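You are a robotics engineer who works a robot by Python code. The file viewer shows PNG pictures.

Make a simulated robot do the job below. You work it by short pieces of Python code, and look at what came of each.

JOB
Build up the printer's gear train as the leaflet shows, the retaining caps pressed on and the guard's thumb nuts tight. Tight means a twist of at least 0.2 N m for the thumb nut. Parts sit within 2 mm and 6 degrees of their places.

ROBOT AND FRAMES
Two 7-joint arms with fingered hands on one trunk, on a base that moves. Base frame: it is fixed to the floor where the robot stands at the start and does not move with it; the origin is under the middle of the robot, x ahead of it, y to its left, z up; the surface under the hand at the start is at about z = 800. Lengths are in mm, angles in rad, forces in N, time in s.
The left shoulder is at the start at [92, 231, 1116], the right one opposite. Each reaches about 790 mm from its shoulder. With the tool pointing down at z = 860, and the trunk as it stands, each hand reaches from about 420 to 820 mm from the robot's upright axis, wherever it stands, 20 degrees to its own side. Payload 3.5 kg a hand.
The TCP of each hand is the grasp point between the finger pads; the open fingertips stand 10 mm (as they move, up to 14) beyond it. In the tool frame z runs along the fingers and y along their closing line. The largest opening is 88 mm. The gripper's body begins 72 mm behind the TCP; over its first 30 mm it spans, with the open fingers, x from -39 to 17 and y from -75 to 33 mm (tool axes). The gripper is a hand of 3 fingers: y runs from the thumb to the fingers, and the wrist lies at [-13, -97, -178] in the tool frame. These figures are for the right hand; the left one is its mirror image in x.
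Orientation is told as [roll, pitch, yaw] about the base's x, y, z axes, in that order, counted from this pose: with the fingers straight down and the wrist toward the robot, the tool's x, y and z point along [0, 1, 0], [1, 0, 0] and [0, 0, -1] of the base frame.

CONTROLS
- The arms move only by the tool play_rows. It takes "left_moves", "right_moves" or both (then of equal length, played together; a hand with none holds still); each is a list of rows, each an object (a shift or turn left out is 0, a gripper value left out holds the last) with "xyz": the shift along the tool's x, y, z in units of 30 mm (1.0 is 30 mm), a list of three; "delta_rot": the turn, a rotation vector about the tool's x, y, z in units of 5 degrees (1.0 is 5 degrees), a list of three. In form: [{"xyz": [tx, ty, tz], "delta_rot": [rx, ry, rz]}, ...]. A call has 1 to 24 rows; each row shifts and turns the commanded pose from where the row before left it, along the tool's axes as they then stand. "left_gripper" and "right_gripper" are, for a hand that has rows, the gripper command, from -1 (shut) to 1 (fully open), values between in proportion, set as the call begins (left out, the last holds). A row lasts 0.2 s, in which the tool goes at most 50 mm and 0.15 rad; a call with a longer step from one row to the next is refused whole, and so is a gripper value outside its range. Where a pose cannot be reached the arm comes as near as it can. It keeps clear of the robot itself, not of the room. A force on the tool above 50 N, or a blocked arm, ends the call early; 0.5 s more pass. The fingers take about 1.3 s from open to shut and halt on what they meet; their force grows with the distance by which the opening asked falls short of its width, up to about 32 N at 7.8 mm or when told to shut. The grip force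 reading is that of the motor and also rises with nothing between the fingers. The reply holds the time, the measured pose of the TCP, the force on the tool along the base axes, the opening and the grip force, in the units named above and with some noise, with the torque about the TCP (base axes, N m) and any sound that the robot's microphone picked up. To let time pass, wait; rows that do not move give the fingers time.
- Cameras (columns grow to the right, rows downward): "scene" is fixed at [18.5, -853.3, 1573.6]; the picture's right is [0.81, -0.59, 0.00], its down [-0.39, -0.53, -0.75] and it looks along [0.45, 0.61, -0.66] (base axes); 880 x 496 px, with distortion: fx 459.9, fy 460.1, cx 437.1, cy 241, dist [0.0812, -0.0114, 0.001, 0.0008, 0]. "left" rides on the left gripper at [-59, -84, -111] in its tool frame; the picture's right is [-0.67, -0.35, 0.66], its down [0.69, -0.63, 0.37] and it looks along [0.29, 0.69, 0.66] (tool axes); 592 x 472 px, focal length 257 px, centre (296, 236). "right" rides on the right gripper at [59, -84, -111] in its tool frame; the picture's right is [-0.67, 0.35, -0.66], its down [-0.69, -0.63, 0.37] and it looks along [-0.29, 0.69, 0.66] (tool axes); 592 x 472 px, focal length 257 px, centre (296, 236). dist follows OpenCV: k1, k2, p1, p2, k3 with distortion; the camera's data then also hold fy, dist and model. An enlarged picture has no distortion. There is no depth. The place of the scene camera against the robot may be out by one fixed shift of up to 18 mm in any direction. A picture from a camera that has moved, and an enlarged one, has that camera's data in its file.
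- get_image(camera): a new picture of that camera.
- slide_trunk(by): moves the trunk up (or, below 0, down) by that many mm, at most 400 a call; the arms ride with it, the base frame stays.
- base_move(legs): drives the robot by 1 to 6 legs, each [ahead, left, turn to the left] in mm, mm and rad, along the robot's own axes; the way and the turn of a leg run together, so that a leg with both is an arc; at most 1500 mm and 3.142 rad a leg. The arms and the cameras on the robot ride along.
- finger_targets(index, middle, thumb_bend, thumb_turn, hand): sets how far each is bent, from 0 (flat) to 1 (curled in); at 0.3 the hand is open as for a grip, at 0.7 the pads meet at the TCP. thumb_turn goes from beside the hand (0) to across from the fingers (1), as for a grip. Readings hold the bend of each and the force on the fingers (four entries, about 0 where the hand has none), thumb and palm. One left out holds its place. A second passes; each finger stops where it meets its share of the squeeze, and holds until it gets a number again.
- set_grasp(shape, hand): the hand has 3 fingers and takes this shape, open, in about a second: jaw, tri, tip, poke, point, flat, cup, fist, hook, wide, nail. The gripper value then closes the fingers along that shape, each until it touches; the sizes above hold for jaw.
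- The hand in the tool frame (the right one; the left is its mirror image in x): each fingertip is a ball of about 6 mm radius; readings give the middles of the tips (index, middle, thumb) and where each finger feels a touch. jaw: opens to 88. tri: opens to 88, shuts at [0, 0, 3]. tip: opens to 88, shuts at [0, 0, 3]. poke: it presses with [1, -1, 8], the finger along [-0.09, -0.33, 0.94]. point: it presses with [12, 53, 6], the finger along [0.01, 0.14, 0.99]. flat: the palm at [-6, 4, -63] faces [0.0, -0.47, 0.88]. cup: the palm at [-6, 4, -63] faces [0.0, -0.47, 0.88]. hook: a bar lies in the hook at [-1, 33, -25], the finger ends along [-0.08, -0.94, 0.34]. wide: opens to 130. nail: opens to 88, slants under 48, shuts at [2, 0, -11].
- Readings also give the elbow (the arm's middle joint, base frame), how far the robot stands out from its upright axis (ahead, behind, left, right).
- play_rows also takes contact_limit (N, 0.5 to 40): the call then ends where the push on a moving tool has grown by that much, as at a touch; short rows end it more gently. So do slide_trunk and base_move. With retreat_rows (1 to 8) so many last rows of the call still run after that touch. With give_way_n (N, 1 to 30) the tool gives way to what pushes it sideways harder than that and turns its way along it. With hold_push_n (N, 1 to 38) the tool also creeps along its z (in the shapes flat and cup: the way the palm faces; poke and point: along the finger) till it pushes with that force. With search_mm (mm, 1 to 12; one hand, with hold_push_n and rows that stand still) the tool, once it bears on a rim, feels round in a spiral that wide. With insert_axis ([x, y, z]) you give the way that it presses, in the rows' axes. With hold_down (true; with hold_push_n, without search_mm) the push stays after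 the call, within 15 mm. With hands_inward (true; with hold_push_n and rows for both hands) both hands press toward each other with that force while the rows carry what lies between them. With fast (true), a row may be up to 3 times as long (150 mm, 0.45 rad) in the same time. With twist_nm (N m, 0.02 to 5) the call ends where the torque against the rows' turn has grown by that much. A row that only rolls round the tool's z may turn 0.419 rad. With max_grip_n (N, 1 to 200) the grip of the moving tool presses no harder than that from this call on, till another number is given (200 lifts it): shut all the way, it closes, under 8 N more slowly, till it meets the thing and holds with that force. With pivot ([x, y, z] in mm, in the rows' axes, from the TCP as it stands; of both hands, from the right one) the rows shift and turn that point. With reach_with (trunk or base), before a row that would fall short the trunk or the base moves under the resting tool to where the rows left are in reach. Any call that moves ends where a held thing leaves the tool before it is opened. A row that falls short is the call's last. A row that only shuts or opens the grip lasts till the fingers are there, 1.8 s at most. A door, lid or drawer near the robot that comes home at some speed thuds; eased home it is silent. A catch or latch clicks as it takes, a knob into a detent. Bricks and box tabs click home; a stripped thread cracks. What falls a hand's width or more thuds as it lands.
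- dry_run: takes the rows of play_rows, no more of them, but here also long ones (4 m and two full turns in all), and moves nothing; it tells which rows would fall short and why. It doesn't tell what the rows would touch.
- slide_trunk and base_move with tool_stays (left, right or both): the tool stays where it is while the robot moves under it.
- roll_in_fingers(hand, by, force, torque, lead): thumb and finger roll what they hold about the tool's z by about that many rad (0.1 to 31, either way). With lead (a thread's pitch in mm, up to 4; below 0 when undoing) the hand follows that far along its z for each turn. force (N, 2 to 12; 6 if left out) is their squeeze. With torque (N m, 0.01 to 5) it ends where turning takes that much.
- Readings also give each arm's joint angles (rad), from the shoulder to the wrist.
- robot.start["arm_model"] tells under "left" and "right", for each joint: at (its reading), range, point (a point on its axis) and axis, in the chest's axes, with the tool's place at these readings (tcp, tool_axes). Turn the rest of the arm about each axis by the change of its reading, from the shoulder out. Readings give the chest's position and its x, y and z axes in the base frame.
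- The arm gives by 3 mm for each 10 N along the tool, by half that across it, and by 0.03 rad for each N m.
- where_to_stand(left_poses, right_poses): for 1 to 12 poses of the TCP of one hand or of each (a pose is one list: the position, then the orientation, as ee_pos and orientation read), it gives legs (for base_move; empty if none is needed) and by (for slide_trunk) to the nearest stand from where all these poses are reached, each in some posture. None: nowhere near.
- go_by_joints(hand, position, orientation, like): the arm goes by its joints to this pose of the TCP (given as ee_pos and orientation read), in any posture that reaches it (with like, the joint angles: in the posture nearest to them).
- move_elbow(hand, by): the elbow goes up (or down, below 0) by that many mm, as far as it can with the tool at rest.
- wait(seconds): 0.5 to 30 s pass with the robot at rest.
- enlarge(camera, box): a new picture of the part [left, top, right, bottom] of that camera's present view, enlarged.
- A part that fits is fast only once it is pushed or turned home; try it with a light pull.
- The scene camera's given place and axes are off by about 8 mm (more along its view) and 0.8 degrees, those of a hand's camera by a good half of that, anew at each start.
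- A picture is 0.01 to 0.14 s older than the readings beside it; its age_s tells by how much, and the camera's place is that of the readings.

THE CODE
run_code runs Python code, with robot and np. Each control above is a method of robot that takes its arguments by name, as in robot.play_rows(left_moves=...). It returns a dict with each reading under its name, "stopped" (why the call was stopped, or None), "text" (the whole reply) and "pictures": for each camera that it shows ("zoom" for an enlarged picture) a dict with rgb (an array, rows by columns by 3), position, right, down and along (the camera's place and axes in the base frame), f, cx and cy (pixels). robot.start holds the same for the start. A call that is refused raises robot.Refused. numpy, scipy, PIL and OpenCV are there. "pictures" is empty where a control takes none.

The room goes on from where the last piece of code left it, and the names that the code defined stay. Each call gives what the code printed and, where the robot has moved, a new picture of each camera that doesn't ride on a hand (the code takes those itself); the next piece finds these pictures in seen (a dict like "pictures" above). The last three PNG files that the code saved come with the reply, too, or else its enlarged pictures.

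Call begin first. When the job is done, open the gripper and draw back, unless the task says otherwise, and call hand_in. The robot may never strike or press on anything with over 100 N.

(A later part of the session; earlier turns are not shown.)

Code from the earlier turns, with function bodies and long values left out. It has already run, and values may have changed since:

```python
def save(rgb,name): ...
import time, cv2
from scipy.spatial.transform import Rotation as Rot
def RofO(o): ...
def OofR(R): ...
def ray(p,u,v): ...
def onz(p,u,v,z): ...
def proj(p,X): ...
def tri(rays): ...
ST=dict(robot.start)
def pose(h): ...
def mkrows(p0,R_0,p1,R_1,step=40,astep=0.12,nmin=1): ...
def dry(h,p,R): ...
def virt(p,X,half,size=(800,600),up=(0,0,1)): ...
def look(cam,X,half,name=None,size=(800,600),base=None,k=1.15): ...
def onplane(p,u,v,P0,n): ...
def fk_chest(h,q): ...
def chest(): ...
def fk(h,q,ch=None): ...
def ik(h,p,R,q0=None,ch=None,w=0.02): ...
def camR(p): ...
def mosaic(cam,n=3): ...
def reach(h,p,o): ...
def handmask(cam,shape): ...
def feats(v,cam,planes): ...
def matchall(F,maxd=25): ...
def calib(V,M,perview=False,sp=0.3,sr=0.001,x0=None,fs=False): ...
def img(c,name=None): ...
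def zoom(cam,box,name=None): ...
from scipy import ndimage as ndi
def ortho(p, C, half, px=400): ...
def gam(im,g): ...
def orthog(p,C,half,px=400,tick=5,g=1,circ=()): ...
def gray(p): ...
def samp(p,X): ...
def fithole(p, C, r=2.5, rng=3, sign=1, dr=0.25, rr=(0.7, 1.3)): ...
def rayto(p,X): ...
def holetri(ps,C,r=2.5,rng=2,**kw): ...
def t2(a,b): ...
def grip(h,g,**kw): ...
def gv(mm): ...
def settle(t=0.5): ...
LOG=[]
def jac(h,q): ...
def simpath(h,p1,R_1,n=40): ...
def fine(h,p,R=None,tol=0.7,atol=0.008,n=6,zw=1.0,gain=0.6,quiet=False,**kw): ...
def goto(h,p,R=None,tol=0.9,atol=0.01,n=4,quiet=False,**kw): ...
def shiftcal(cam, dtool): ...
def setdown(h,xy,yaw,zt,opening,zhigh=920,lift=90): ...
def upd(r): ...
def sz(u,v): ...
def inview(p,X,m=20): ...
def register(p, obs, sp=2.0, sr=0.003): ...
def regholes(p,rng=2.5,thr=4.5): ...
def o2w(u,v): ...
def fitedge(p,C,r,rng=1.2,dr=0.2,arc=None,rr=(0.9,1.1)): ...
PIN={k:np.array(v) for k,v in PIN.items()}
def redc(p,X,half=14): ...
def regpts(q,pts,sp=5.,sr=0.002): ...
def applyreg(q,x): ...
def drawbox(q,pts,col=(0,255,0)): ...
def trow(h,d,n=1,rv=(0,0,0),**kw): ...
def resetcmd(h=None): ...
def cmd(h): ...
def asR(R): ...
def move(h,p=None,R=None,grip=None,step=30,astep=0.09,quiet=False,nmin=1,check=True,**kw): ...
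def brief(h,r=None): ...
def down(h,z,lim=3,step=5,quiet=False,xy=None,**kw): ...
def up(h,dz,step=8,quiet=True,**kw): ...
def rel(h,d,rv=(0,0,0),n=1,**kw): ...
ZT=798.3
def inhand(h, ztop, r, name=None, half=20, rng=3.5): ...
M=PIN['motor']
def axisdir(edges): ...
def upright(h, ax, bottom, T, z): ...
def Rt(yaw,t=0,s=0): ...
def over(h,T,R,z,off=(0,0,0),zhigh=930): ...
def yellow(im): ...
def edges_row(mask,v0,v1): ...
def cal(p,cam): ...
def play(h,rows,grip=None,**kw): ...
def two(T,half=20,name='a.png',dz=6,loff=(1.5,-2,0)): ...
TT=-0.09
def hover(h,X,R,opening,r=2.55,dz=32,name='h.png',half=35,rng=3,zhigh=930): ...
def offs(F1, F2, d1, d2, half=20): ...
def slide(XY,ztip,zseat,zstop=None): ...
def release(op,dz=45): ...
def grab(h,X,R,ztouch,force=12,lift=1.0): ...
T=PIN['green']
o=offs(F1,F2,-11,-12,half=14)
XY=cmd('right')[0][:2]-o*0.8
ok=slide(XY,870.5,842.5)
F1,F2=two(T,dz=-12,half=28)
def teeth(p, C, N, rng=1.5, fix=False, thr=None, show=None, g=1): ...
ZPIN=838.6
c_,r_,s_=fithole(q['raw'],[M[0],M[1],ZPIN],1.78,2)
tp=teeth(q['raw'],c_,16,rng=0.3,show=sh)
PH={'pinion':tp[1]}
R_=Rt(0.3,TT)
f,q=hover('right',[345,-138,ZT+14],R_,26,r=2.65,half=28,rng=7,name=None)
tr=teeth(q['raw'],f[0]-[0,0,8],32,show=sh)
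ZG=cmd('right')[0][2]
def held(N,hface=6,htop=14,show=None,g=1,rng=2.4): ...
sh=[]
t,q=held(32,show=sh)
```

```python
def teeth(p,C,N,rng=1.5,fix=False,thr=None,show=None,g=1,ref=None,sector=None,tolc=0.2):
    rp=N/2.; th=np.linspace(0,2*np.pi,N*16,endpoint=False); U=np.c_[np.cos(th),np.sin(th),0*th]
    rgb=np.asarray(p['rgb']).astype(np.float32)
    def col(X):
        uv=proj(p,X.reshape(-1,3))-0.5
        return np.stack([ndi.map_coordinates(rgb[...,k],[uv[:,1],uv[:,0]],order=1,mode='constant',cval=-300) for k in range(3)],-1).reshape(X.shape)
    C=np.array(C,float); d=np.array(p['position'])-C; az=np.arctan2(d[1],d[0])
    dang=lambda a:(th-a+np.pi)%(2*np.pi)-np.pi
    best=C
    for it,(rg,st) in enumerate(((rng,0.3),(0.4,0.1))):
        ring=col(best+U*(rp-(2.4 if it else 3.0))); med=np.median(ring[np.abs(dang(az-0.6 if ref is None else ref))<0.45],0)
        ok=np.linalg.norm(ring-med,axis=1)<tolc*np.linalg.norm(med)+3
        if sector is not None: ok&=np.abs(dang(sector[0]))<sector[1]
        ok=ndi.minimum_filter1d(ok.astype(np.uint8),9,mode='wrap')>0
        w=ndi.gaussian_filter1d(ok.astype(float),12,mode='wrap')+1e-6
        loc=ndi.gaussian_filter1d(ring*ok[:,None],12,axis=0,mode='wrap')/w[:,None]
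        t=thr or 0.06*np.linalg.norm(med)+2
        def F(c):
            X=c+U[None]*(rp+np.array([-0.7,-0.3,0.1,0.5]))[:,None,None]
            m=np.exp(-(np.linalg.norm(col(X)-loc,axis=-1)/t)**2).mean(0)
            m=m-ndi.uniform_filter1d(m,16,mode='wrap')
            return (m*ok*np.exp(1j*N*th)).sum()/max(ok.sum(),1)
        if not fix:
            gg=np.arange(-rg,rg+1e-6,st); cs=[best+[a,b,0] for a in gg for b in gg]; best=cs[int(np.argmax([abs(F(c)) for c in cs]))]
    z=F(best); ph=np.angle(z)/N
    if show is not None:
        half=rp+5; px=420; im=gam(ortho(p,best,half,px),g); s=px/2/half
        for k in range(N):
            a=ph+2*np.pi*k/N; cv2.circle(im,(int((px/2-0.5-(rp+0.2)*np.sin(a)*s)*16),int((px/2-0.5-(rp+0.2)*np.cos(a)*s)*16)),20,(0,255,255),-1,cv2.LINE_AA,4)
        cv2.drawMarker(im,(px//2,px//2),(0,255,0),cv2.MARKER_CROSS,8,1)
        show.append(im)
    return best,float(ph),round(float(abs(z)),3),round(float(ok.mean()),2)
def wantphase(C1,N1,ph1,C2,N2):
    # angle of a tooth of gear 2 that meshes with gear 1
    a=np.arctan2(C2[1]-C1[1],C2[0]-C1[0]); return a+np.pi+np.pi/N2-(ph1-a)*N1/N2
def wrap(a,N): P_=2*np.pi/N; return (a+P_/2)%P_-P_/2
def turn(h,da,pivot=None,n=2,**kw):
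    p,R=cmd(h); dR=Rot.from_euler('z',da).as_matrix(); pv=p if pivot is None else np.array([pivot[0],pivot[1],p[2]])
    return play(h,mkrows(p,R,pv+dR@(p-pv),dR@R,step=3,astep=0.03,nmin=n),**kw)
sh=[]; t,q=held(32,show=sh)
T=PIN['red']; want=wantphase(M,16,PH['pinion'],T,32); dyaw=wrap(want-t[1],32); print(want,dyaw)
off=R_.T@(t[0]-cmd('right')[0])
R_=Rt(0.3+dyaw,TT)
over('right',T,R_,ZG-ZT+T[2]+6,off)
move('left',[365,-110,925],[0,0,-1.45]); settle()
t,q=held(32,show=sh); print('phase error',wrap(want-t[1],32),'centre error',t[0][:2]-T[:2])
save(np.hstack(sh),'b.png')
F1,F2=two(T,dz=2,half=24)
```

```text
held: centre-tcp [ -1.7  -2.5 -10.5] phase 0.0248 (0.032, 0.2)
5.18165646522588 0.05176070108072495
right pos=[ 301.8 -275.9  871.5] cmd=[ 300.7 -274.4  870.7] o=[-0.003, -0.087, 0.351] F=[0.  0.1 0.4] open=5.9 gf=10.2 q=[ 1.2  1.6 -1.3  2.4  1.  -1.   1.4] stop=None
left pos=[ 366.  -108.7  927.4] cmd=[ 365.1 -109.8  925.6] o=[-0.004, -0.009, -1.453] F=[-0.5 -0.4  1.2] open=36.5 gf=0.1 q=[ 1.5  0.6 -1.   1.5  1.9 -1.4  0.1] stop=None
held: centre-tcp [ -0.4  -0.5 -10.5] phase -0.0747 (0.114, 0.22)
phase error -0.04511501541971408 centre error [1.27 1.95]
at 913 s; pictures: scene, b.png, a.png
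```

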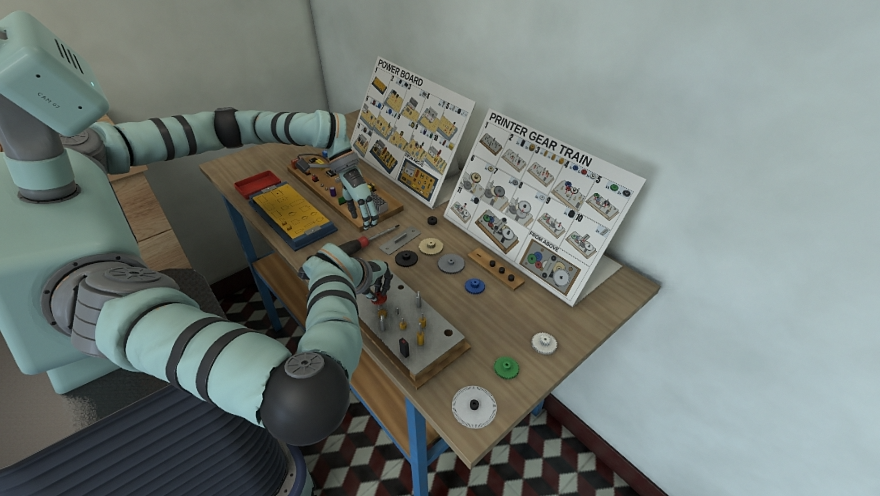

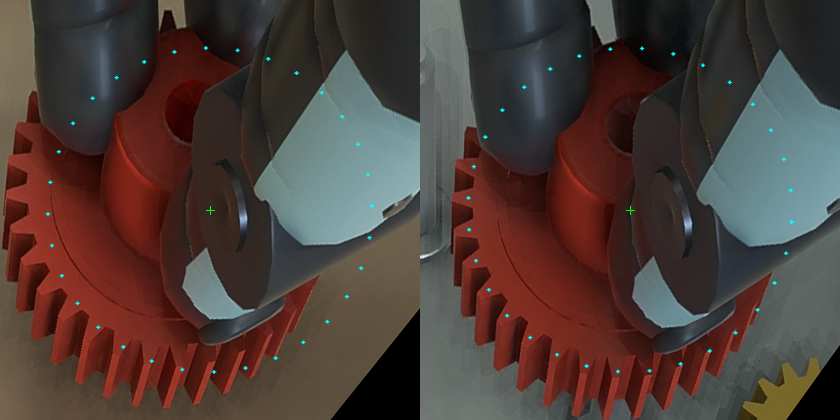

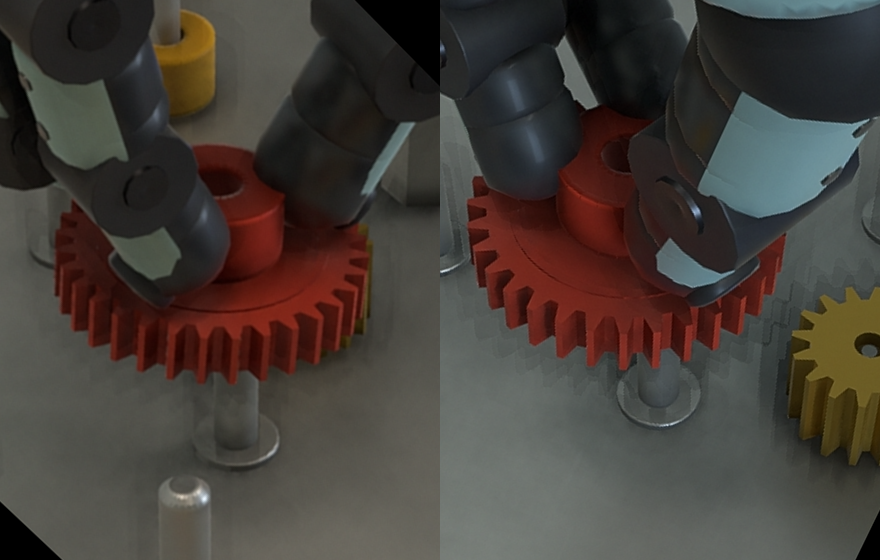

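```python
o=offs(F1,F2,-26,-30,half=24); XY=cmd('right')[0][:2]-o
R_=Rt(0.35,-0.04)
move('right',[XY[0]+0.7,XY[1]+0.2,868.5],R_,step=2); settle()
F1,F2=two(T,dz=2,half=24)
```

```text
offset [2.74 2.79]
right pos=[ 299.1 -278.   868.3] cmd=[ 298.6 -277.   868.5] o=[0.005, -0.036, 0.35] F=[-0.3  0.6  0. ] open=5.9 gf=9.7 q=[ 1.3  1.5 -1.3  2.4  1.1 -1.   1.4] stop=None
at 914 s; pictures: scene, a.png
```

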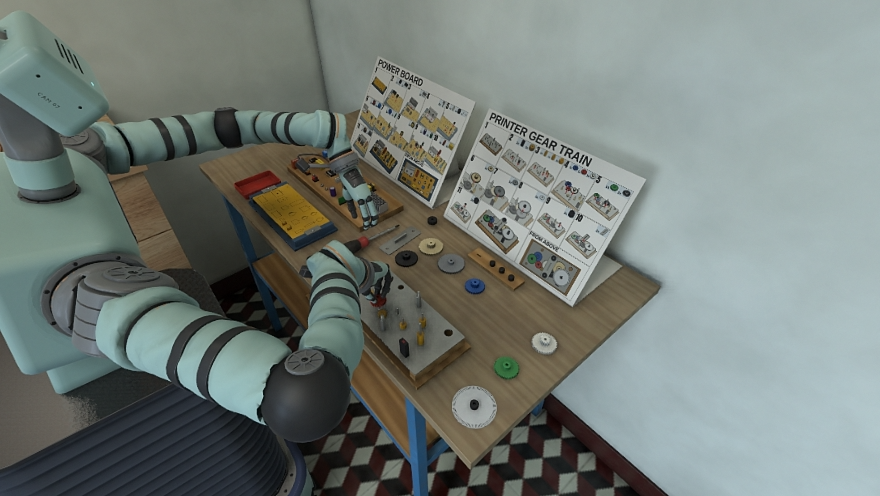

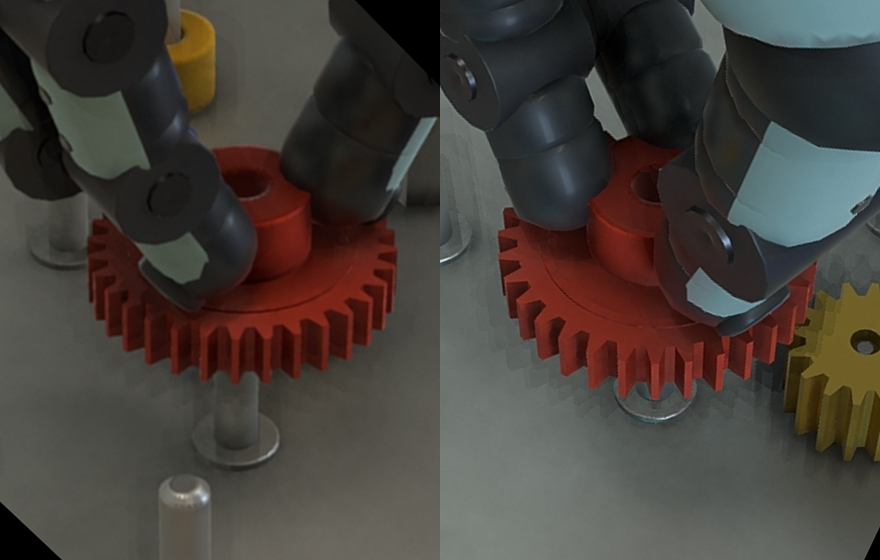

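```python
o=offs(F1,F2,6,2,half=24); XY=cmd('right')[0][:2]-o
move('right',[*XY,867.5],quiet=True)
r=down('right',857,lim=4,step=1,xy=XY); settle()
def meshview(T,Cn,Nn,zface,name='a.png',g=1,half=11):
    d=(T-Cn)[:2]; d/=np.linalg.norm(d); X=np.array([*(Cn[:2]+d*Nn/2),zface])
    a=look('right',X,half,size=(440,440)); b=look('left',X+[1.5,-2,0],half,size=(440,440))
    save(gam(np.hstack([b['rgb'],a['rgb']]),g),name); return a
meshview(T,M,16,839);
```

```text
offset [-0.65 -0.1 ]
right pos=[ 299.  -277.   857.9] cmd=[ 299.3 -276.9  857. ] o=[0.005, -0.037, 0.35] F=[ 0.1 -0.1  0.2] open=5.9 gf=10.4 q=[ 1.2  1.5 -1.3  2.3  1.1 -1.   1.4] stop=None
at 918 s; pictures: scene, a.png
```

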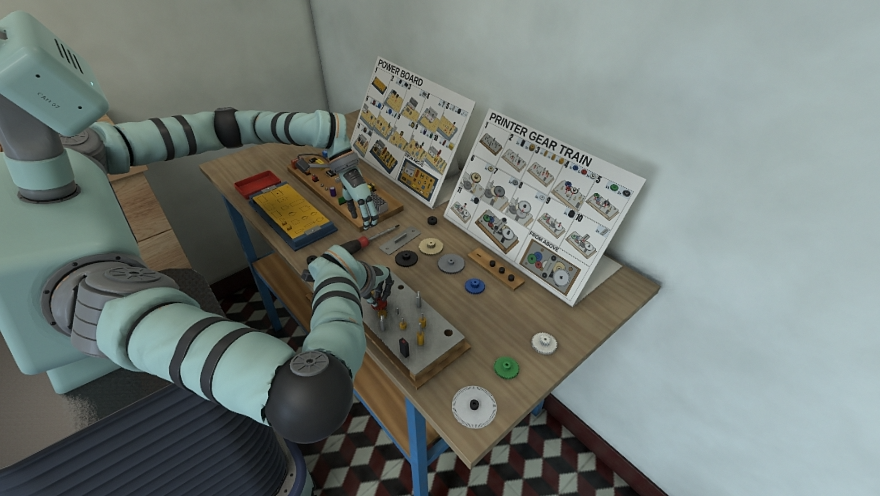

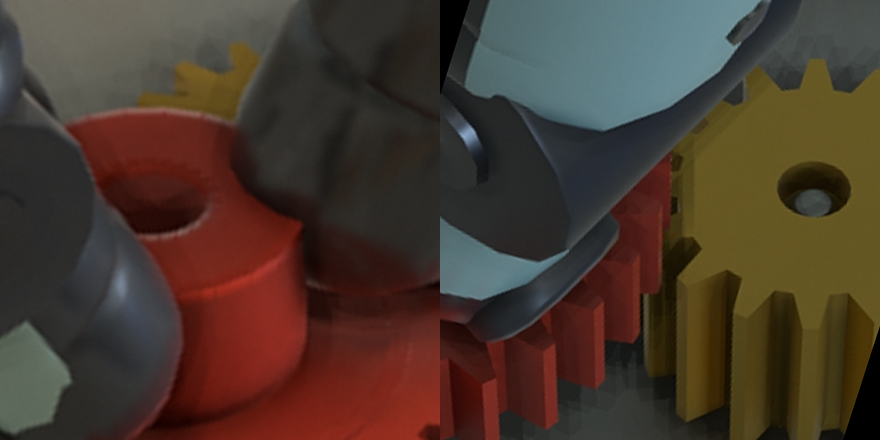

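```python
def peck(T,N,zblock,zseat,tries=6,frac=0.2,sgn=1,lim=3):
    for i in range(tries):
        r=down('right',zseat-4,lim=lim,step=0.8,quiet=True); z=cmd('right')[0][2]
        print('try',i,'z',round(z,1),ST['right_wrist_force'],ST['right_moment'],bool(r['stopped']))
        if z<(zblock+zseat)/2-0.5: return True
        up('right',2.5,step=1.5); turn('right',sgn*frac*2*np.pi/N,T)
    return False
ok=peck(T,32,855.1,844.1); brief('right')
F1,F2=two(T,dz=-12,half=26)
```

```text
try 0 z 847.5 [-1.2, 0.7, 1.0] [-0.01, -0.01, 0.01] True
right pos=[ 299.9 -278.2  847.5] cmd=[ 299.3 -276.9  847.5] o=[0.006, -0.036, 0.349] F=[-1.2  0.7  1. ] open=5.9 gf=10.0 q=[ 1.2  1.5 -1.3  2.3  1.  -1.   1.4] stop=stopped in row 16 (right hand): the force on the tool changed by as much as
at 921 s; pictures: scene, a.png
```

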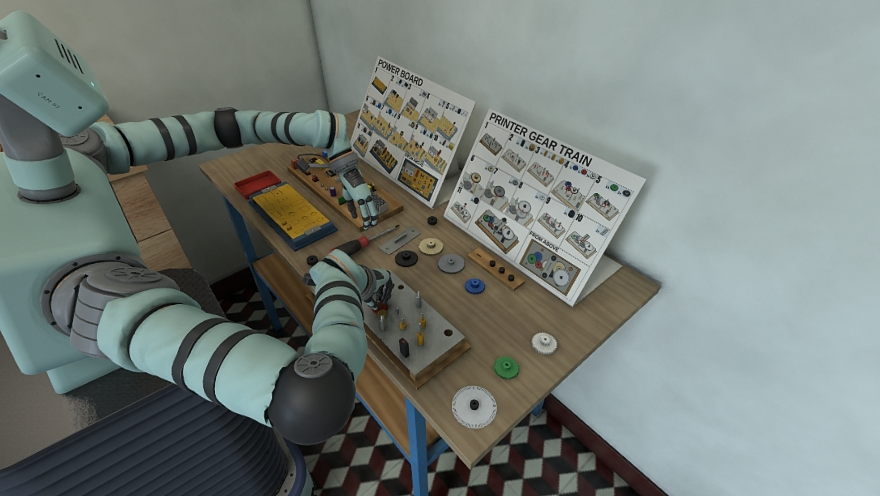

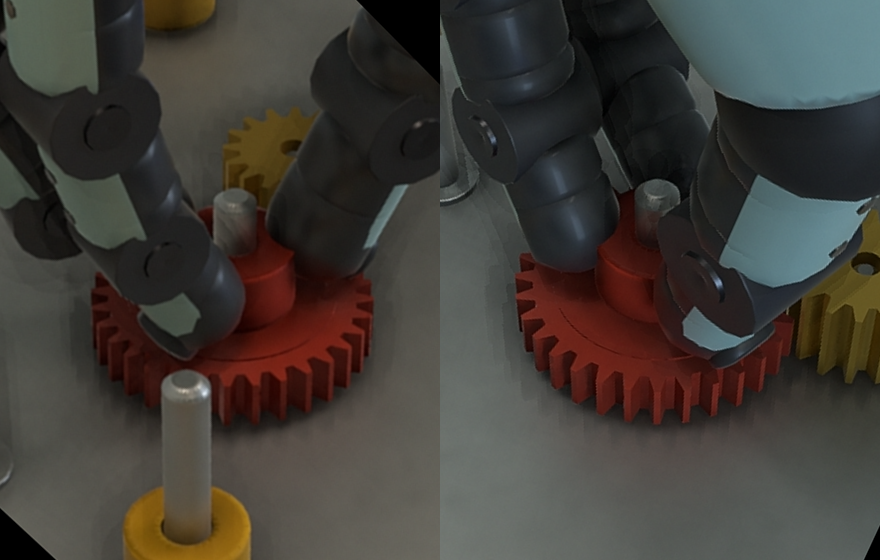

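```python
r=down('right',843,lim=5,step=0.8)
release(20); up('right',25,step=10)
move('right',[322,-300,920],Rt(0.2,0)); settle()
def inspect(name,N,hface,htop,g=1,sh=None,rb=2.65):
    T=PIN[name]; q=look('right',[T[0],T[1],827.6+hface],N/2+7)
    t=teeth(q['raw'],[T[0],T[1],827.6+hface],N,rng=2.1,show=sh,g=g); print(name,'centre-pin',t[0][:2]-T[:2],t[1:]); return t,q
sh=[]; t,q=inspect('red',32,6,14,sh=sh)
qq=look('right',[M[0],M[1],ZPIN],16); tp=teeth(qq['raw'],[M[0],M[1],ZPIN],16,rng=2.1); print('pinion',tp[0][:2]-M[:2],tp[1:], 'mesh error',wrap(wantphase(M,16,tp[1],T,32)-t[1],32))
F1=look('left',T+[1,-2,-12],30,size=(560,420))
save(np.hstack([sh[0],F1['rgb']]),'a.png')
```

```text
right pos=[ 300.1 -277.8  847.5] cmd=[ 299.3 -276.9  847.5] o=[0.006, -0.036, 0.349] F=[-2.5 -0.7 -0.5] open=6.1 gf=10.3 q=[ 1.2  1.5 -1.3  2.3  1.  -1.   1.4] stop=stopped in row 4 (right hand): the force on the tool changed by as much as 
right pos=[ 320.5 -300.   919.3] cmd=[ 321.9 -300.   919.9] o=[0.006, 0.003, 0.198] F=[-0.5  1.  -0.2] open=19.8 gf=0.0 q=[ 1.4  1.6 -1.2  2.3  1.4 -1.2  1.4] stop=None
red centre-pin [ 2.  -0.1] (0.004200206512605162, 0.215, 0.92)
pinion [ 1.8 -0.1] (-0.005773476410298469, 0.275, 1.0) mesh error 0.07211089530828041
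at 929 s; pictures: scene, a.png
```

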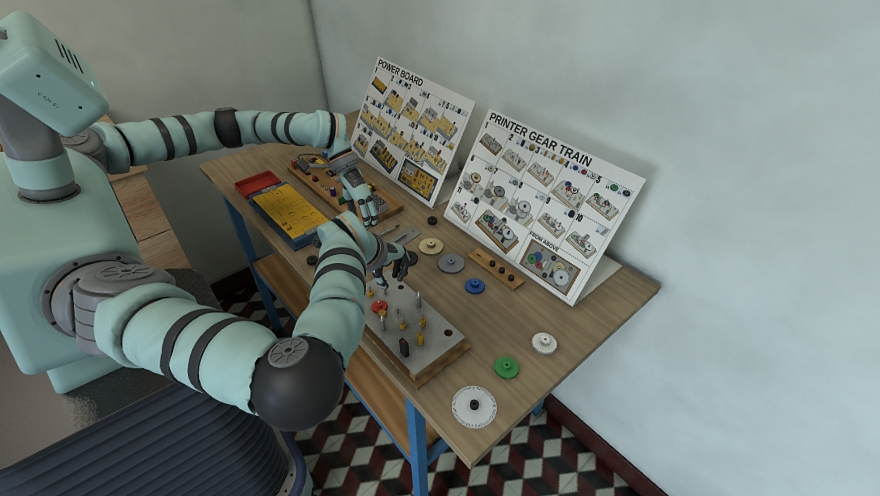

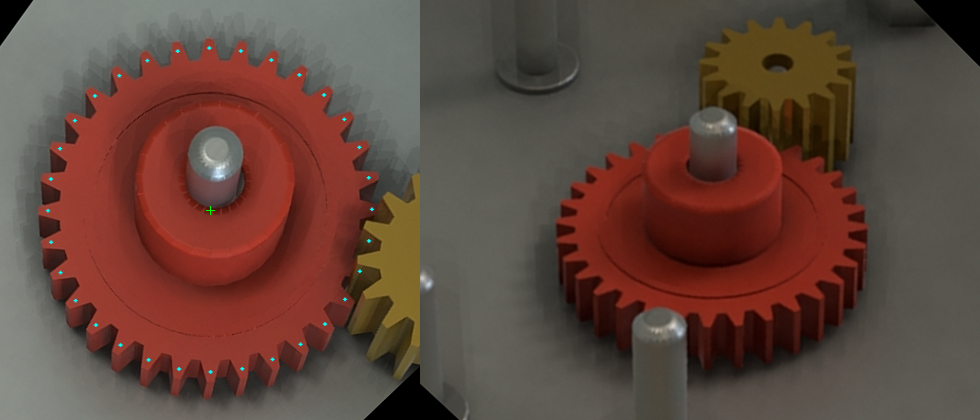

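```python
def lfit(name,N,hface,C=None,sh=None,g=1,rng=3):
    T=PIN[name]; X=np.array([T[0]+1.5,T[1]-1,827.6+hface]) if C is None else C
    q=look('left',X,N/2+8); return teeth(q['raw'],X,N,rng=rng,fix=C is not None,show=sh,g=g,ref=None if C is None else np.pi/2+0.5)
def rephase(name,N,hface,err,XY,zt,yaw,op,force=9,sh=None,g=1):
    L0=lfit(name,N,hface,sh=sh,g=g); goal=L0[1]+err; print('left fit',L0)
    grip('right',gv(op)); R=Rt(yaw,-0.05)
    over('right',XY,R,zt+12,zhigh=cmd('right')[0][2])
    r=down('right',zt+1,lim=2,step=1,quiet=True)
    if r['stopped']: up('right',1)
    grip('right',-1,max_grip_n=force); settle(); brief('right')
    for i in range(3):
        L=lfit(name,N,hface,L0[0],g=g); e=wrap(goal-L[1],N); print('  phase left to go',round(e,4),L[2:])
        if abs(e)<0.06*2*np.pi/N: break
        turn('right',e); settle()
    release(op,dz=35); up('right',30,step=10); settle()
    L=lfit(name,N,hface,L0[0],sh=sh,g=g); print('after',round(wrap(goal-L[1],N),4),L[2:])
sh=[]
rephase('red',32,6,0.072,[299.5,-277],847.5,0.3,23,sh=sh)
save(np.hstack(sh),'a.png')
```

```text
left fit (array([ 298.8, -279.4,  833.6]), 0.0028362430029229032, 0.145, 0.92)
right pos=[ 299.8 -277.3  858.7] cmd=[ 299.5 -277.   859.4] o=[0.0, -0.045, 0.294] F=[0.4 0.3 0.2] open=22.3 gf=0.0 q=[ 1.2  1.5 -1.2  2.4  1.  -1.1  1.5] stop=None
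right pos=[ 299.6 -277.2  847.5] cmd=[ 299.5 -277.   848.5] o=[0.0, -0.045, 0.294] F=[-2.1 -0.4  1.1] open=5.4 gf=9.4 q=[ 1.2  1.5 -1.2  2.4  1.  -1.1  1.5] stop=None
  phase left to go -0.0405 (0.145, 0.21)
  phase left to go -0.0269 (0.149, 0.22)
  phase left to go -0.0608 (0.143, 0.21)
after -0.0386 (0.123, 0.81)
at 949 s; pictures: scene, a.png
```

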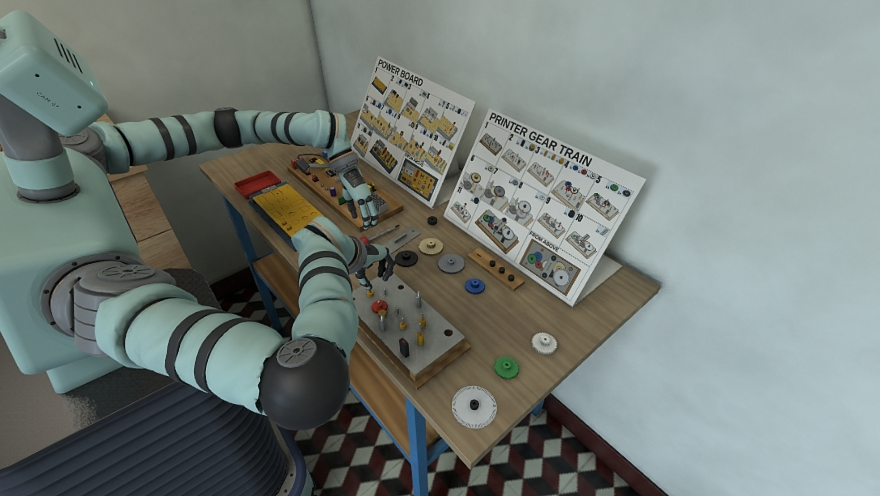

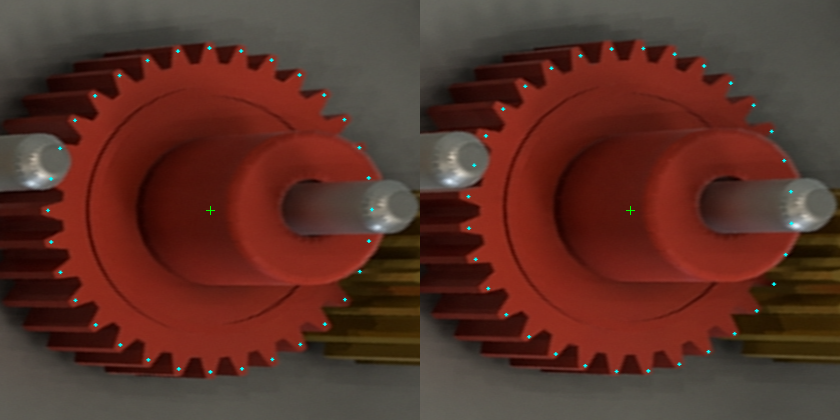

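```python
def meshcheck(pairs,name='a.png',g=1,half=13):
    ims=[];out=[]
    for (C1,N1,z1),(C2,N2,z2) in pairs:
        r_=[]
        for C_,N_,z_ in ((C1,N1,z1),(C2,N2,z2)):
            X=np.array([C_[0]+1,C_[1],z_]); q=look('right',X,N_/2+7); r_.append(teeth(q['raw'],X,N_,rng=2.4))
        e=wrap(wantphase(C1,N1,r_[0][1],C2,N2)-r_[1][1],N2); out.append(e)
        print([( (t[0][:2]-C_[:2]).round(1),round(t[1],4),t[2:]) for t,C_ in zip(r_,(C1,C2))],'error',round(e,4),'of pitch',round(e*N2/2/np.pi,2))
        d=(C2-C1)[:2]; d/=np.linalg.norm(d); X=np.array([*(r_[0][0][:2]+d*N1/2),min(z1,z2)])
        q=look('right',X,half+3); ims.append(gam(ortho(q['raw'],X,half,400),g))
    save(np.hstack(ims),name); return out
move('right',[330,-310,925],Rt(0.3,0),quiet=True); settle()
e=meshcheck([((M,16,ZPIN),(PIN['red'],32,833.6))])
for l in LOG[-16:-8]: print(l['time'],l['right_orientation'],l['right_wrist_force'],l['right_moment'],l['right_opening'])
```

```text
[(array([ 0.9, -1.7]), -0.0042, (0.266, 1.0)), (array([ 1.1, -1.7]), -0.074, (0.218, 0.92))] error -0.0468 of pitch -0.24
937.5 [0.0, -0.045, 0.294] [-0.5, 0.2, -0.5] [-0.05, -0.02, -0.02] 22.3
939.0 [0.0, -0.045, 0.294] [-1.4, -0.6, 1.0] [0.01, 0.02, 0.0] 5.5
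939.5 [0.0, -0.045, 0.294] [-2.1, -0.4, 1.1] [0.01, 0.06, 0.02] 5.4
940.2 [-0.003, -0.049, 0.254] [-2.5, 0.3, 0.7] [0.02, 0.02, 0.02] 5.3
940.7 [-0.003, -0.049, 0.256] [-1.3, 0.4, 0.0] [0.0, 0.0, 0.01] 5.3
941.4 [0.0, -0.046, 0.235] [-2.7, 1.3, 1.4] [-0.02, 0.01, 0.02] 4.9
941.9 [0.002, -0.044, 0.233] [-2.2, -0.1, 1.2] [0.01, 0.07, -0.04] 4.9
942.7 [0.004, -0.05, 0.175] [-1.0, 0.0, 1.7] [-0.05, 0.0, -0.01] 4.8
at 951 s; pictures: scene, a.png
```

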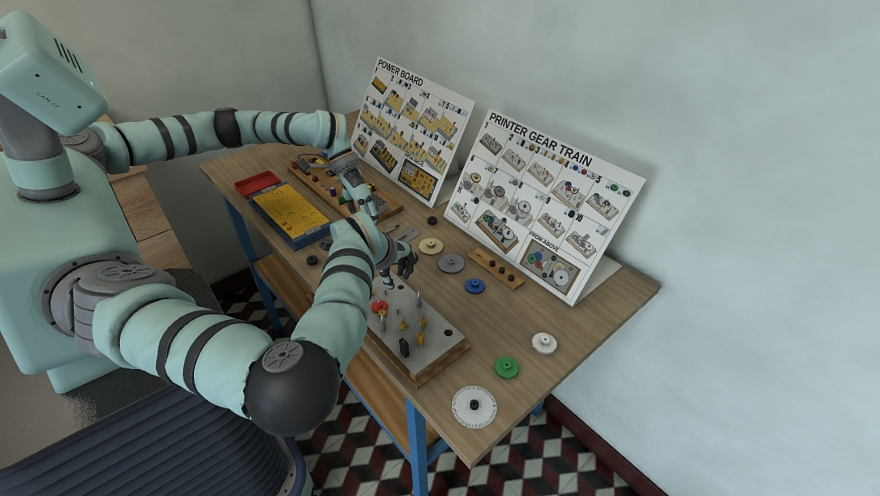

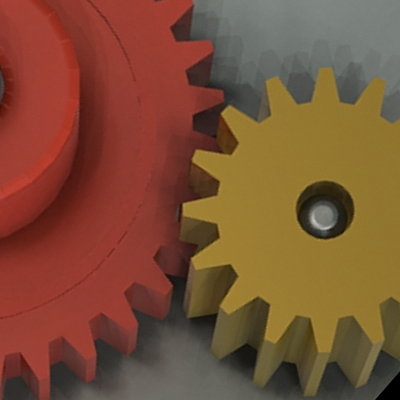

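```python
def nudge(name,N,hface,err,ang,rr,yaw=0.2,tries=4,sh=None,g=1,tol=0.1,zhigh=925):
    T=PIN[name]; L0=lfit(name,N,hface,g=g); goal=L0[1]+err; print('left fit',L0)
    if ST['right_shape']!='poke': upd(robot.set_grasp(shape='poke',hand='right'))
    R=Rt(yaw,0); C=T[:2]+rr*np.array([np.cos(ang),np.sin(ang)]); tan=np.array([-np.sin(ang),np.cos(ang),0]); zt=827.6+hface+2.5+10
    over('right',C,R,zt+8,(2.3,1.5,0),zhigh=zhigh); e=err
    for i in range(tries):
        r=down('right',zt-5,lim=2,step=1,quiet=True); assert r['stopped'],'no touch'
        z=cmd('right')[0][2]; rel('right',(0,0,-0.8))
        for j in range(3):
            L=lfit(name,N,hface,L0[0],g=g); e=wrap(goal-L[1],N)
            if abs(e)*N/2/np.pi<tol*0.7: break
            rel('right',tan*e*rr,n=2); settle()
        up('right',6,step=2); settle()
        L=lfit(name,N,hface,L0[0],g=g,rng=0.3); e=wrap(goal-L[1],N); print(' touch',round(z,1),'left over (pitch)',round(e*N/2/np.pi,2),L[2:])
        if abs(e)*N/2/np.pi<tol: break
    up('right',zhigh-cmd('right')[0][2],step=10); settle()
    L=lfit(name,N,hface,sh=sh,g=g); print('after',round(wrap(goal-L[1],N)*N/2/np.pi,2),L[2:])
nudge('red',32,6,e[0],0.0,14.3)
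move('right',[330,-310,925],Rt(0.3,0),quiet=True); settle()
e=meshcheck([((M,16,ZPIN),(PIN['red'],32,833.6))])
```

```text
left fit (array([ 299. , -279.2,  833.6]), -0.07546088393431874, 0.155, 0.9)
right pos=[ 311.8 -280.4  853.5] cmd=[ 312.2 -279.5  854. ] o=[-0.004, -0.005, 0.203] F=[-0.1  0.2  1. ] open=0.1 gf=0.1 q=[ 1.2  1.5 -1.3  2.3  1.1 -1.2  1.5] stop=None
 touch 844.2 left over (pitch) 0.25 (0.114, 0.49)
 touch 844.7 left over (pitch) 0.28 (0.107, 0.49)
 touch 844.1 left over (pitch) 0.31 (0.116, 0.49)
 touch 843.6 left over (pitch) 0.31 (0.124, 0.48)
after 0.32 (0.147, 0.92)
[(array([-0.2,  0. ]), -0.0046, (0.264, 1.0)), (array([-0.6,  0.3]), 0.0127, (0.223, 0.94))] error 0.063 of pitch 0.32
at 982 s; pictures: scene, a.png
```

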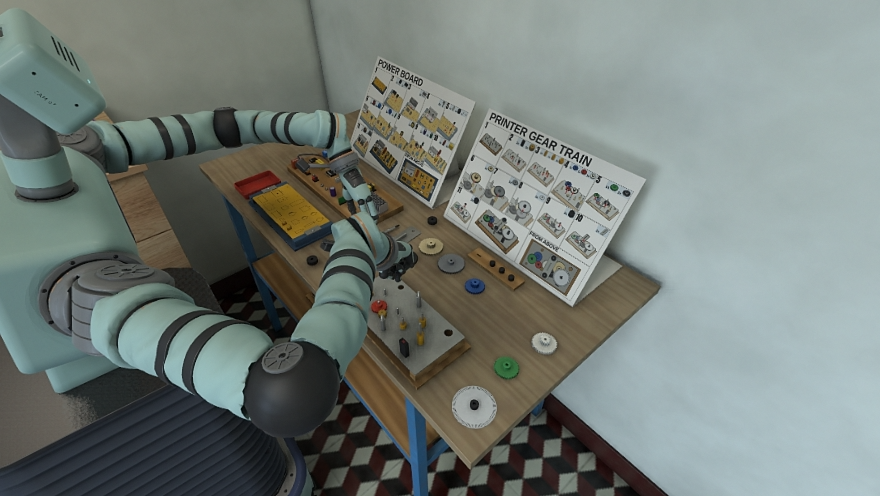

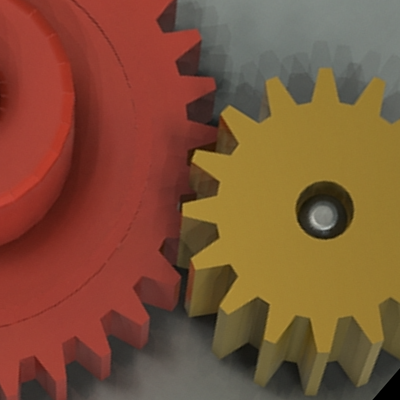

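```python
def nudge(name,N,hface,err,ang,rr,yaw=0.2,tries=5,sh=None,g=1,tol=0.1,zhigh=925,bias=0):
    T=PIN[name]; L0=lfit(name,N,hface,g=g); goal=L0[1]+err; print('left fit',L0); P_=2*np.pi/N
    if ST['right_shape']!='poke': upd(robot.set_grasp(shape='poke',hand='right'))
    R=Rt(yaw,0); C=T[:2]+rr*np.array([np.cos(ang),np.sin(ang)]); tan=np.array([-np.sin(ang),np.cos(ang),0]); zt=827.6+hface+2.5+10
    over('right',C,R,zt+6,(2.3,1.5,0),zhigh=zhigh); XY=cmd('right')[0][:2]
    for i in range(tries):
        r=down('right',zt-5,lim=2,step=1,quiet=True); assert r['stopped'],'no touch'
        z=cmd('right')[0][2]; rel('right',(0,0,-0.6)); es=[]
        for j in range(4):
            L=lfit(name,N,hface,L0[0],g=g); e=wrap(goal+bias*P_-L[1],N); es.append(round(e/P_,2))
            if abs(e)/P_<tol*0.7 or j==3: break
            rel('right',tan*e*rr,n=2); settle()
        up('right',6,step=2); settle()
        L=lfit(name,N,hface,L0[0],g=g); e2=wrap(goal-L[1],N); print(' touch',round(z,1),es,'left over',round(e2/P_,2),L[2:])
        if abs(e2)/P_<tol: break
        bias+=0.8*wrap(e2-e,N)/P_; move('right',[*XY,zt+5],quiet=True)
    up('right',zhigh-cmd('right')[0][2],step=10); settle()
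    L=lfit(name,N,hface,sh=sh,g=g); print('after',round(wrap(goal-L[1],N)/P_,2),L[2:])
nudge('red',32,6,e[0],0.0,14.3,bias=0.28)
move('right',[330,-310,925],Rt(0.3,0),quiet=True); settle()
e=meshcheck([((M,16,ZPIN),(PIN['red'],32,833.6))])
```

```text
left fit (array([ 298.3, -278.7,  833.6]), 0.010829593050502271, 0.147, 0.92)
right pos=[ 313.  -278.4  852. ] cmd=[ 312.3 -279.4  852.1] o=[0.002, 0.0, 0.203] F=[-0.5 -0.9  0.3] open=0.1 gf=0.1 q=[ 1.3  1.5 -1.3  2.3  1.1 -1.2  1.5] stop=None
 touch 844.2 [np.float64(0.08), np.float64(0.01)] left over 0.36 (0.165, 0.44)
 touch 845.3 [np.float64(0.48), np.float64(-0.43), np.float64(-0.4), np.float64(0.18)] left over -0.02 (0.165, 0.48)
after -0.0 (0.148, 0.92)
[(array([ 0.3, -0.4]), -0.006, (0.262, 1.0)), (array([-0.1, -0.3]), 0.0752, (0.221, 0.93))] error 0.0012 of pitch 0.01
at 1007 s; pictures: scene, a.png
```

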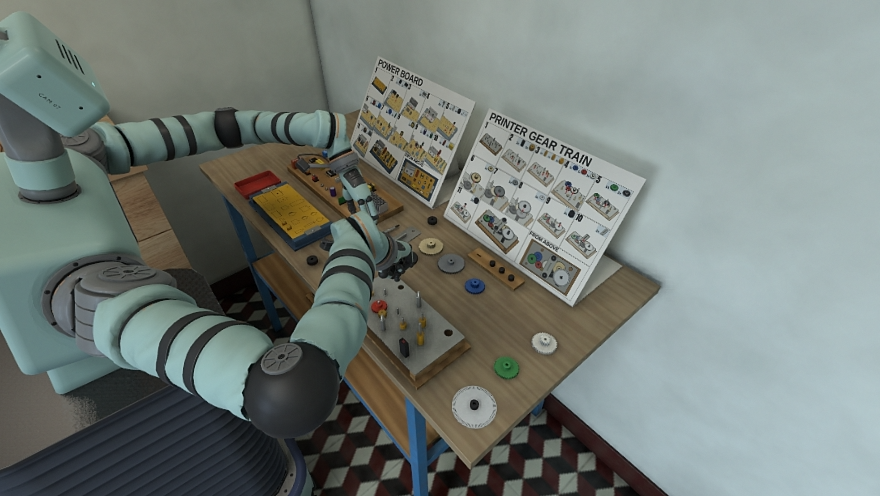

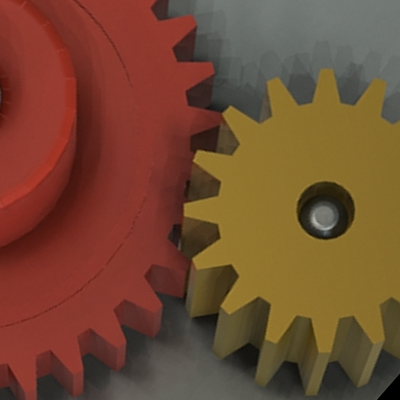

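```python
def countteeth(p,C,Ns):
    return sorted([(teeth(p,C,N,rng=0.6)[2],N) for N in Ns])[::-1][:3]
def gearpick(X,N,R,op,htop=16,force=10,Ns=None,g=1,rng=6,zt=816.5):
    global ZG,TB
    if ST['right_shape']!='tri': upd(robot.set_grasp(shape='tri',hand='right'))
    f,q=hover('right',[X[0],X[1],ZT+htop],R,op,r=2.65,half=N/2+8,rng=rng,name=None)
    sh=[]; TB=teeth(q['raw'],f[0]-[0,0,htop-6],N,rng=0.9,show=sh,g=g); print('big',TB)
    if Ns: print('small',countteeth(q['raw'],f[0],Ns))
    save(sh[0],'h.png')
    assert f[2]>3 and abs(f[1]-2.7)<0.25
    grab('right',f[0],R,zt,force=force,lift=0); ZG=cmd('right')[0][2]
    up('right',20,step=4)
def lobs(T,z=925):
    P_=[min(T[0]+66,385),T[1]+170,z]; p0=cmd('left')[0]
    if p0[2]>z+25: move('left',[P_[0],P_[1],p0[2]],[0,0,-1.45],quiet=True)
    move('left',P_,[0,0,-1.45],step=15,quiet=True); settle()
TT=-0.06
up('left',40); move('left',[370,-60,965],[0,0,-1.45],quiet=True)
R_=Rt(0.2,TT)
gearpick([517,-333],44,R_,24,Ns=[14,16,18,20,22])
T=PIN['blue']
over('right',T,R_,ZG-ZT+T[2]+8)
lobs(T)
F1,F2=two(T,dz=0,half=30)
```

```text
hover [ 515.82 -342.36  846.33] (array([ 517.4, -333.4,  814.3]), np.float64(2.7493749999999997), np.float32(6.8733916))
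big (array([ 516.6, -333.3,  804.3]), 0.05495381083060327, 0.229, 0.74)
small [(0.267, 18), (0.165, 20), (0.138, 16)]
touch 817.8968894150992 [None, None, [3.3, -21.4, 9.6]]
right pos=[ 517.4 -334.   817.1] cmd=[ 517.4 -333.4  817.9] o=[-0.004, -0.06, 0.199] F=[ 0.   0.1 -0.2] open=12.5 gf=10.5 q=[ 1.3  1.1 -1.2  1.3  1.4 -0.8  0.8] stop=None
[[7.8, 12.8, 3.4], [-6.8, 12.0, 3.3], [0.4, -10.1, 2.6]] [[5.6, 10.1, 3.5], [-4.8, 8.0, 1.9], [0.7, -5.7, 2.2]]
right pos=[ 329.1 -254.1  872.4] cmd=[ 329.  -253.   873.4] o=[0.003, -0.062, 0.197] F=[ 0.3 -0.4 -0.6] open=12.0 gf=9.5 q=[ 1.3  1.4 -1.3  2.3  1.1 -1.2  1.6] stop=None
at 1037 s; pictures: scene, h.png, a.png
```

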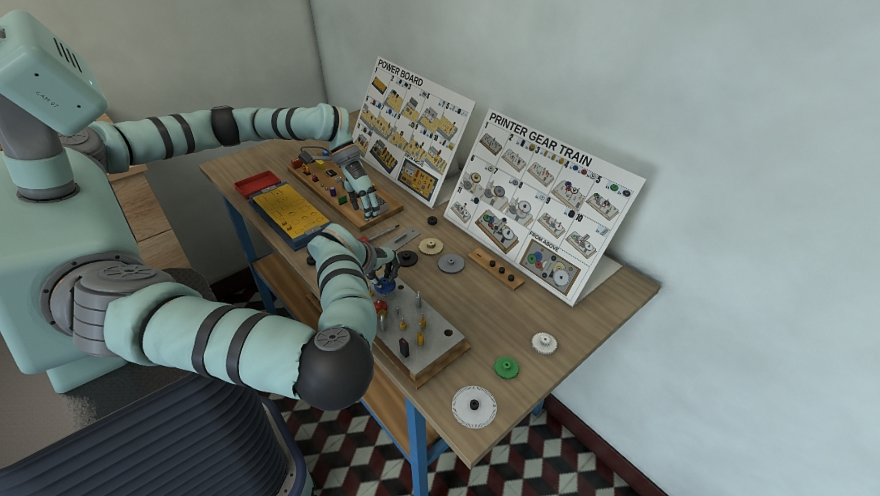

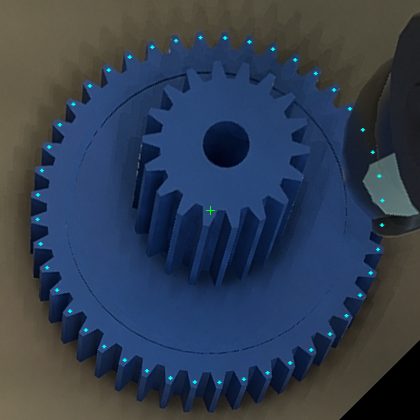

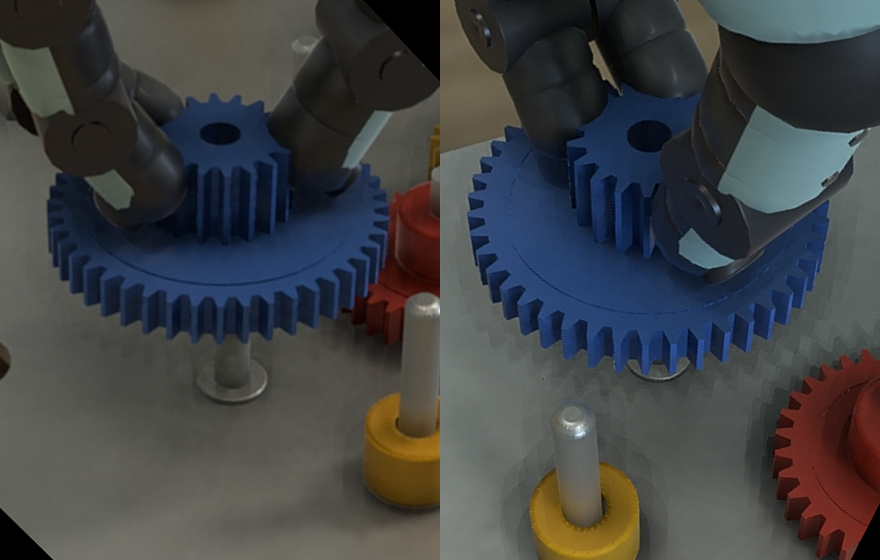

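```python
PH['red']=0.0752
def gearset(name,N,d1,d2,half,want,zblock_h,zseat_h,g=1,hface=6,op=24):
    # zblock_h: height of the neighbour's teeth tops, zseat_h: height of this gear's underside when home (vision frame)
    T=PIN[name]; dz=ZG-ZT; o=offs(F1,F2,d1,d2,half); XY=cmd('right')[0][:2]-o
    move('right',[*XY,T[2]+dz+4],quiet=True); settle()
    if want is not None:
        t,q=held(N,g=g,rng=2.7); e=wrap(want-t[1],N); print('phase turn',round(e,3))
        if t[2]>0.09: turn('right',e,T)
    XY=cmd('right')[0][:2]
    r=down('right',T[2]+dz-5,lim=4,step=1,xy=XY)
    if r['stopped'] and cmd('right')[0][2]>zblock_h+dz+1: return False
    if cmd('right')[0][2]>zseat_h+dz+8: r=down('right',zseat_h+dz+5,lim=5,step=2,xy=XY)
    r=down('right',zseat_h+dz-5,lim=5,step=0.8,xy=XY); z=cmd('right')[0][2]; print('seat error',round(z-zseat_h-dz,1))
    return abs(z-zseat_h-dz)<3.6
ok=gearset('blue',44,-13,-10.5,30,wantphase(PIN['red'],32,PH['red'],T,44),833.6,827.6)
F1,F2=two(T,dz=-8,half=30)
```

```text
offset [1.71 0.93]
held: centre-tcp [  2.6   0.3 -13.6] phase 0.004 (0.233, 0.35)
phase turn 0.036
right pos=[ 326.6 -253.9  859. ] cmd=[ 327.3 -254.   860.6] o=[0.006, -0.06, 0.232] F=[-0.3  0.1  0.1] open=12.4 gf=9.8 q=[ 1.3  1.4 -1.3  2.3  1.  -1.2  1.6] stop=None
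right pos=[ 327.7 -254.8  850.6] cmd=[ 327.3 -254.   852.2] o=[0.006, -0.06, 0.232] F=[1.2 0.4 0.3] open=10.7 gf=10.3 q=[ 1.3  1.4 -1.3  2.3  1.  -1.2  1.6] stop=None
right pos=[ 327.1 -254.   847.5] cmd=[ 327.3 -254.   847.5] o=[0.008, -0.062, 0.231] F=[ 0.4 -0.1  0.3] open=10.9 gf=10.1 q=[ 1.3  1.4 -1.3  2.3  1.  -1.2  1.6] stop=stopped in row 8 (right hand): the force on the tool changed by as much as 
seat error 0.3
at 1045 s; pictures: scene, a.png
```

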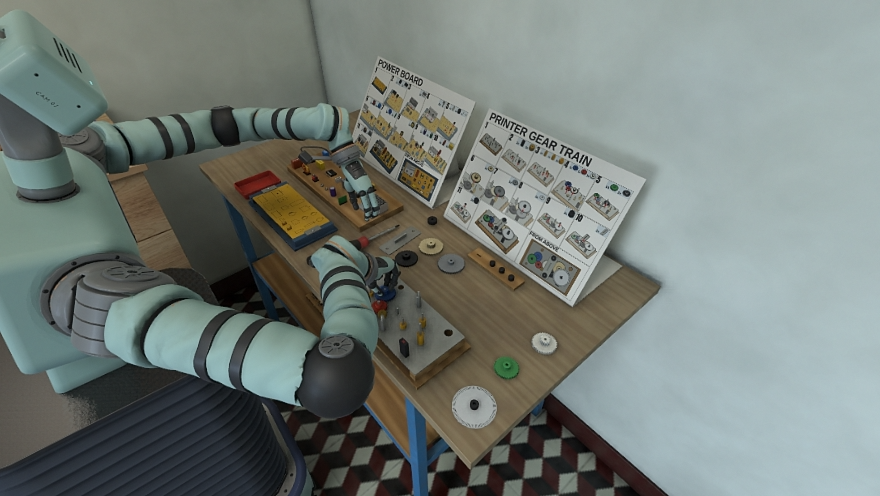

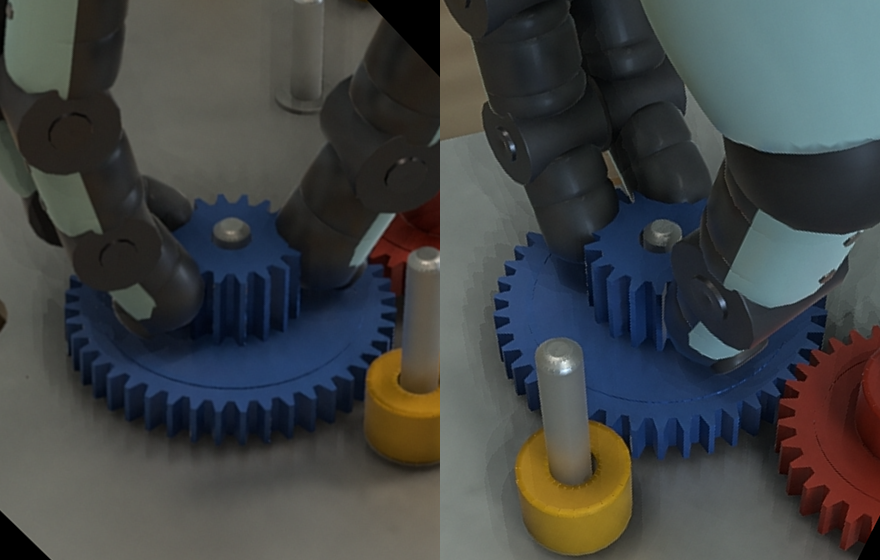

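```python
release(23,dz=35); up('right',45,step=10)
def view(T,yaw=0.3): move('right',[T[0]+18,T[1]-22,930],Rt(yaw,0),quiet=True); settle()
view((PIN['red']+PIN['blue'])/2)
pair=((PIN['red'],32,833.6),(PIN['blue'],44,833.6))
e=meshcheck([pair])
if abs(e[0])*44/2/np.pi>0.12:
    nudge('blue',44,6,e[0],0.2,18,bias=0.15); view((PIN['red']+PIN['blue'])/2); e=meshcheck([pair])
look('left',(PIN['red']+PIN['blue'])/2+[0,0,-10],45,'b.png',size=(700,440));
```

```text
[(array([ 1.9, -0.7]), 0.0739, (0.225, 0.95)), (array([ 2.4, -0.3]), 0.0075, (0.262, 1.0))] error 0.0332 of pitch 0.23
left fit (array([ 329.2, -255.7,  833.6]), 0.005436956961562937, 0.187, 0.97)
right pos=[ 346.1 -251.4  851.6] cmd=[ 345.7 -251.8  852. ] o=[0.0, -0.004, 0.196] F=[ 0.4  0.2 -0.3] open=0.1 gf=0.1 q=[ 1.3  1.3 -1.3  2.2  1.1 -1.2  1.6] stop=None
 touch 846.0 [np.float64(-0.1), np.float64(-0.08), np.float64(-0.07), np.float64(-0.16)] left over -0.19 (0.137, 0.62)
 touch 845.1 [np.float64(-0.33), np.float64(-0.3), np.float64(-0.3), np.float64(-0.22)] left over -0.14 (0.137, 0.61)
 touch 846.3 [np.float64(-0.23), np.float64(-0.11), np.float64(-0.11), np.float64(-0.19)] left over -0.17 (0.138, 0.61)
 touch 845.6 [np.float64(-0.33), np.float64(-0.26), np.float64(-0.24), np.float64(-0.2)] left over -0.29 (0.13, 0.6)
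 touch 845.6 [np.float64(-0.45), np.float64(-0.4), np.float64(0.47), np.float64(-0.24)] left over -0.17 (0.14, 0.61)
after 0.45 (0.072, 0.46)
[(array([ 1.5, -1. ]), 0.0741, (0.226, 0.95)), (array([ 1.5, -0.8]), 0.0483, (0.265, 1.0))] error -0.0077 of pitch -0.05
at 1107 s; pictures: scene, a.png, b.png
```

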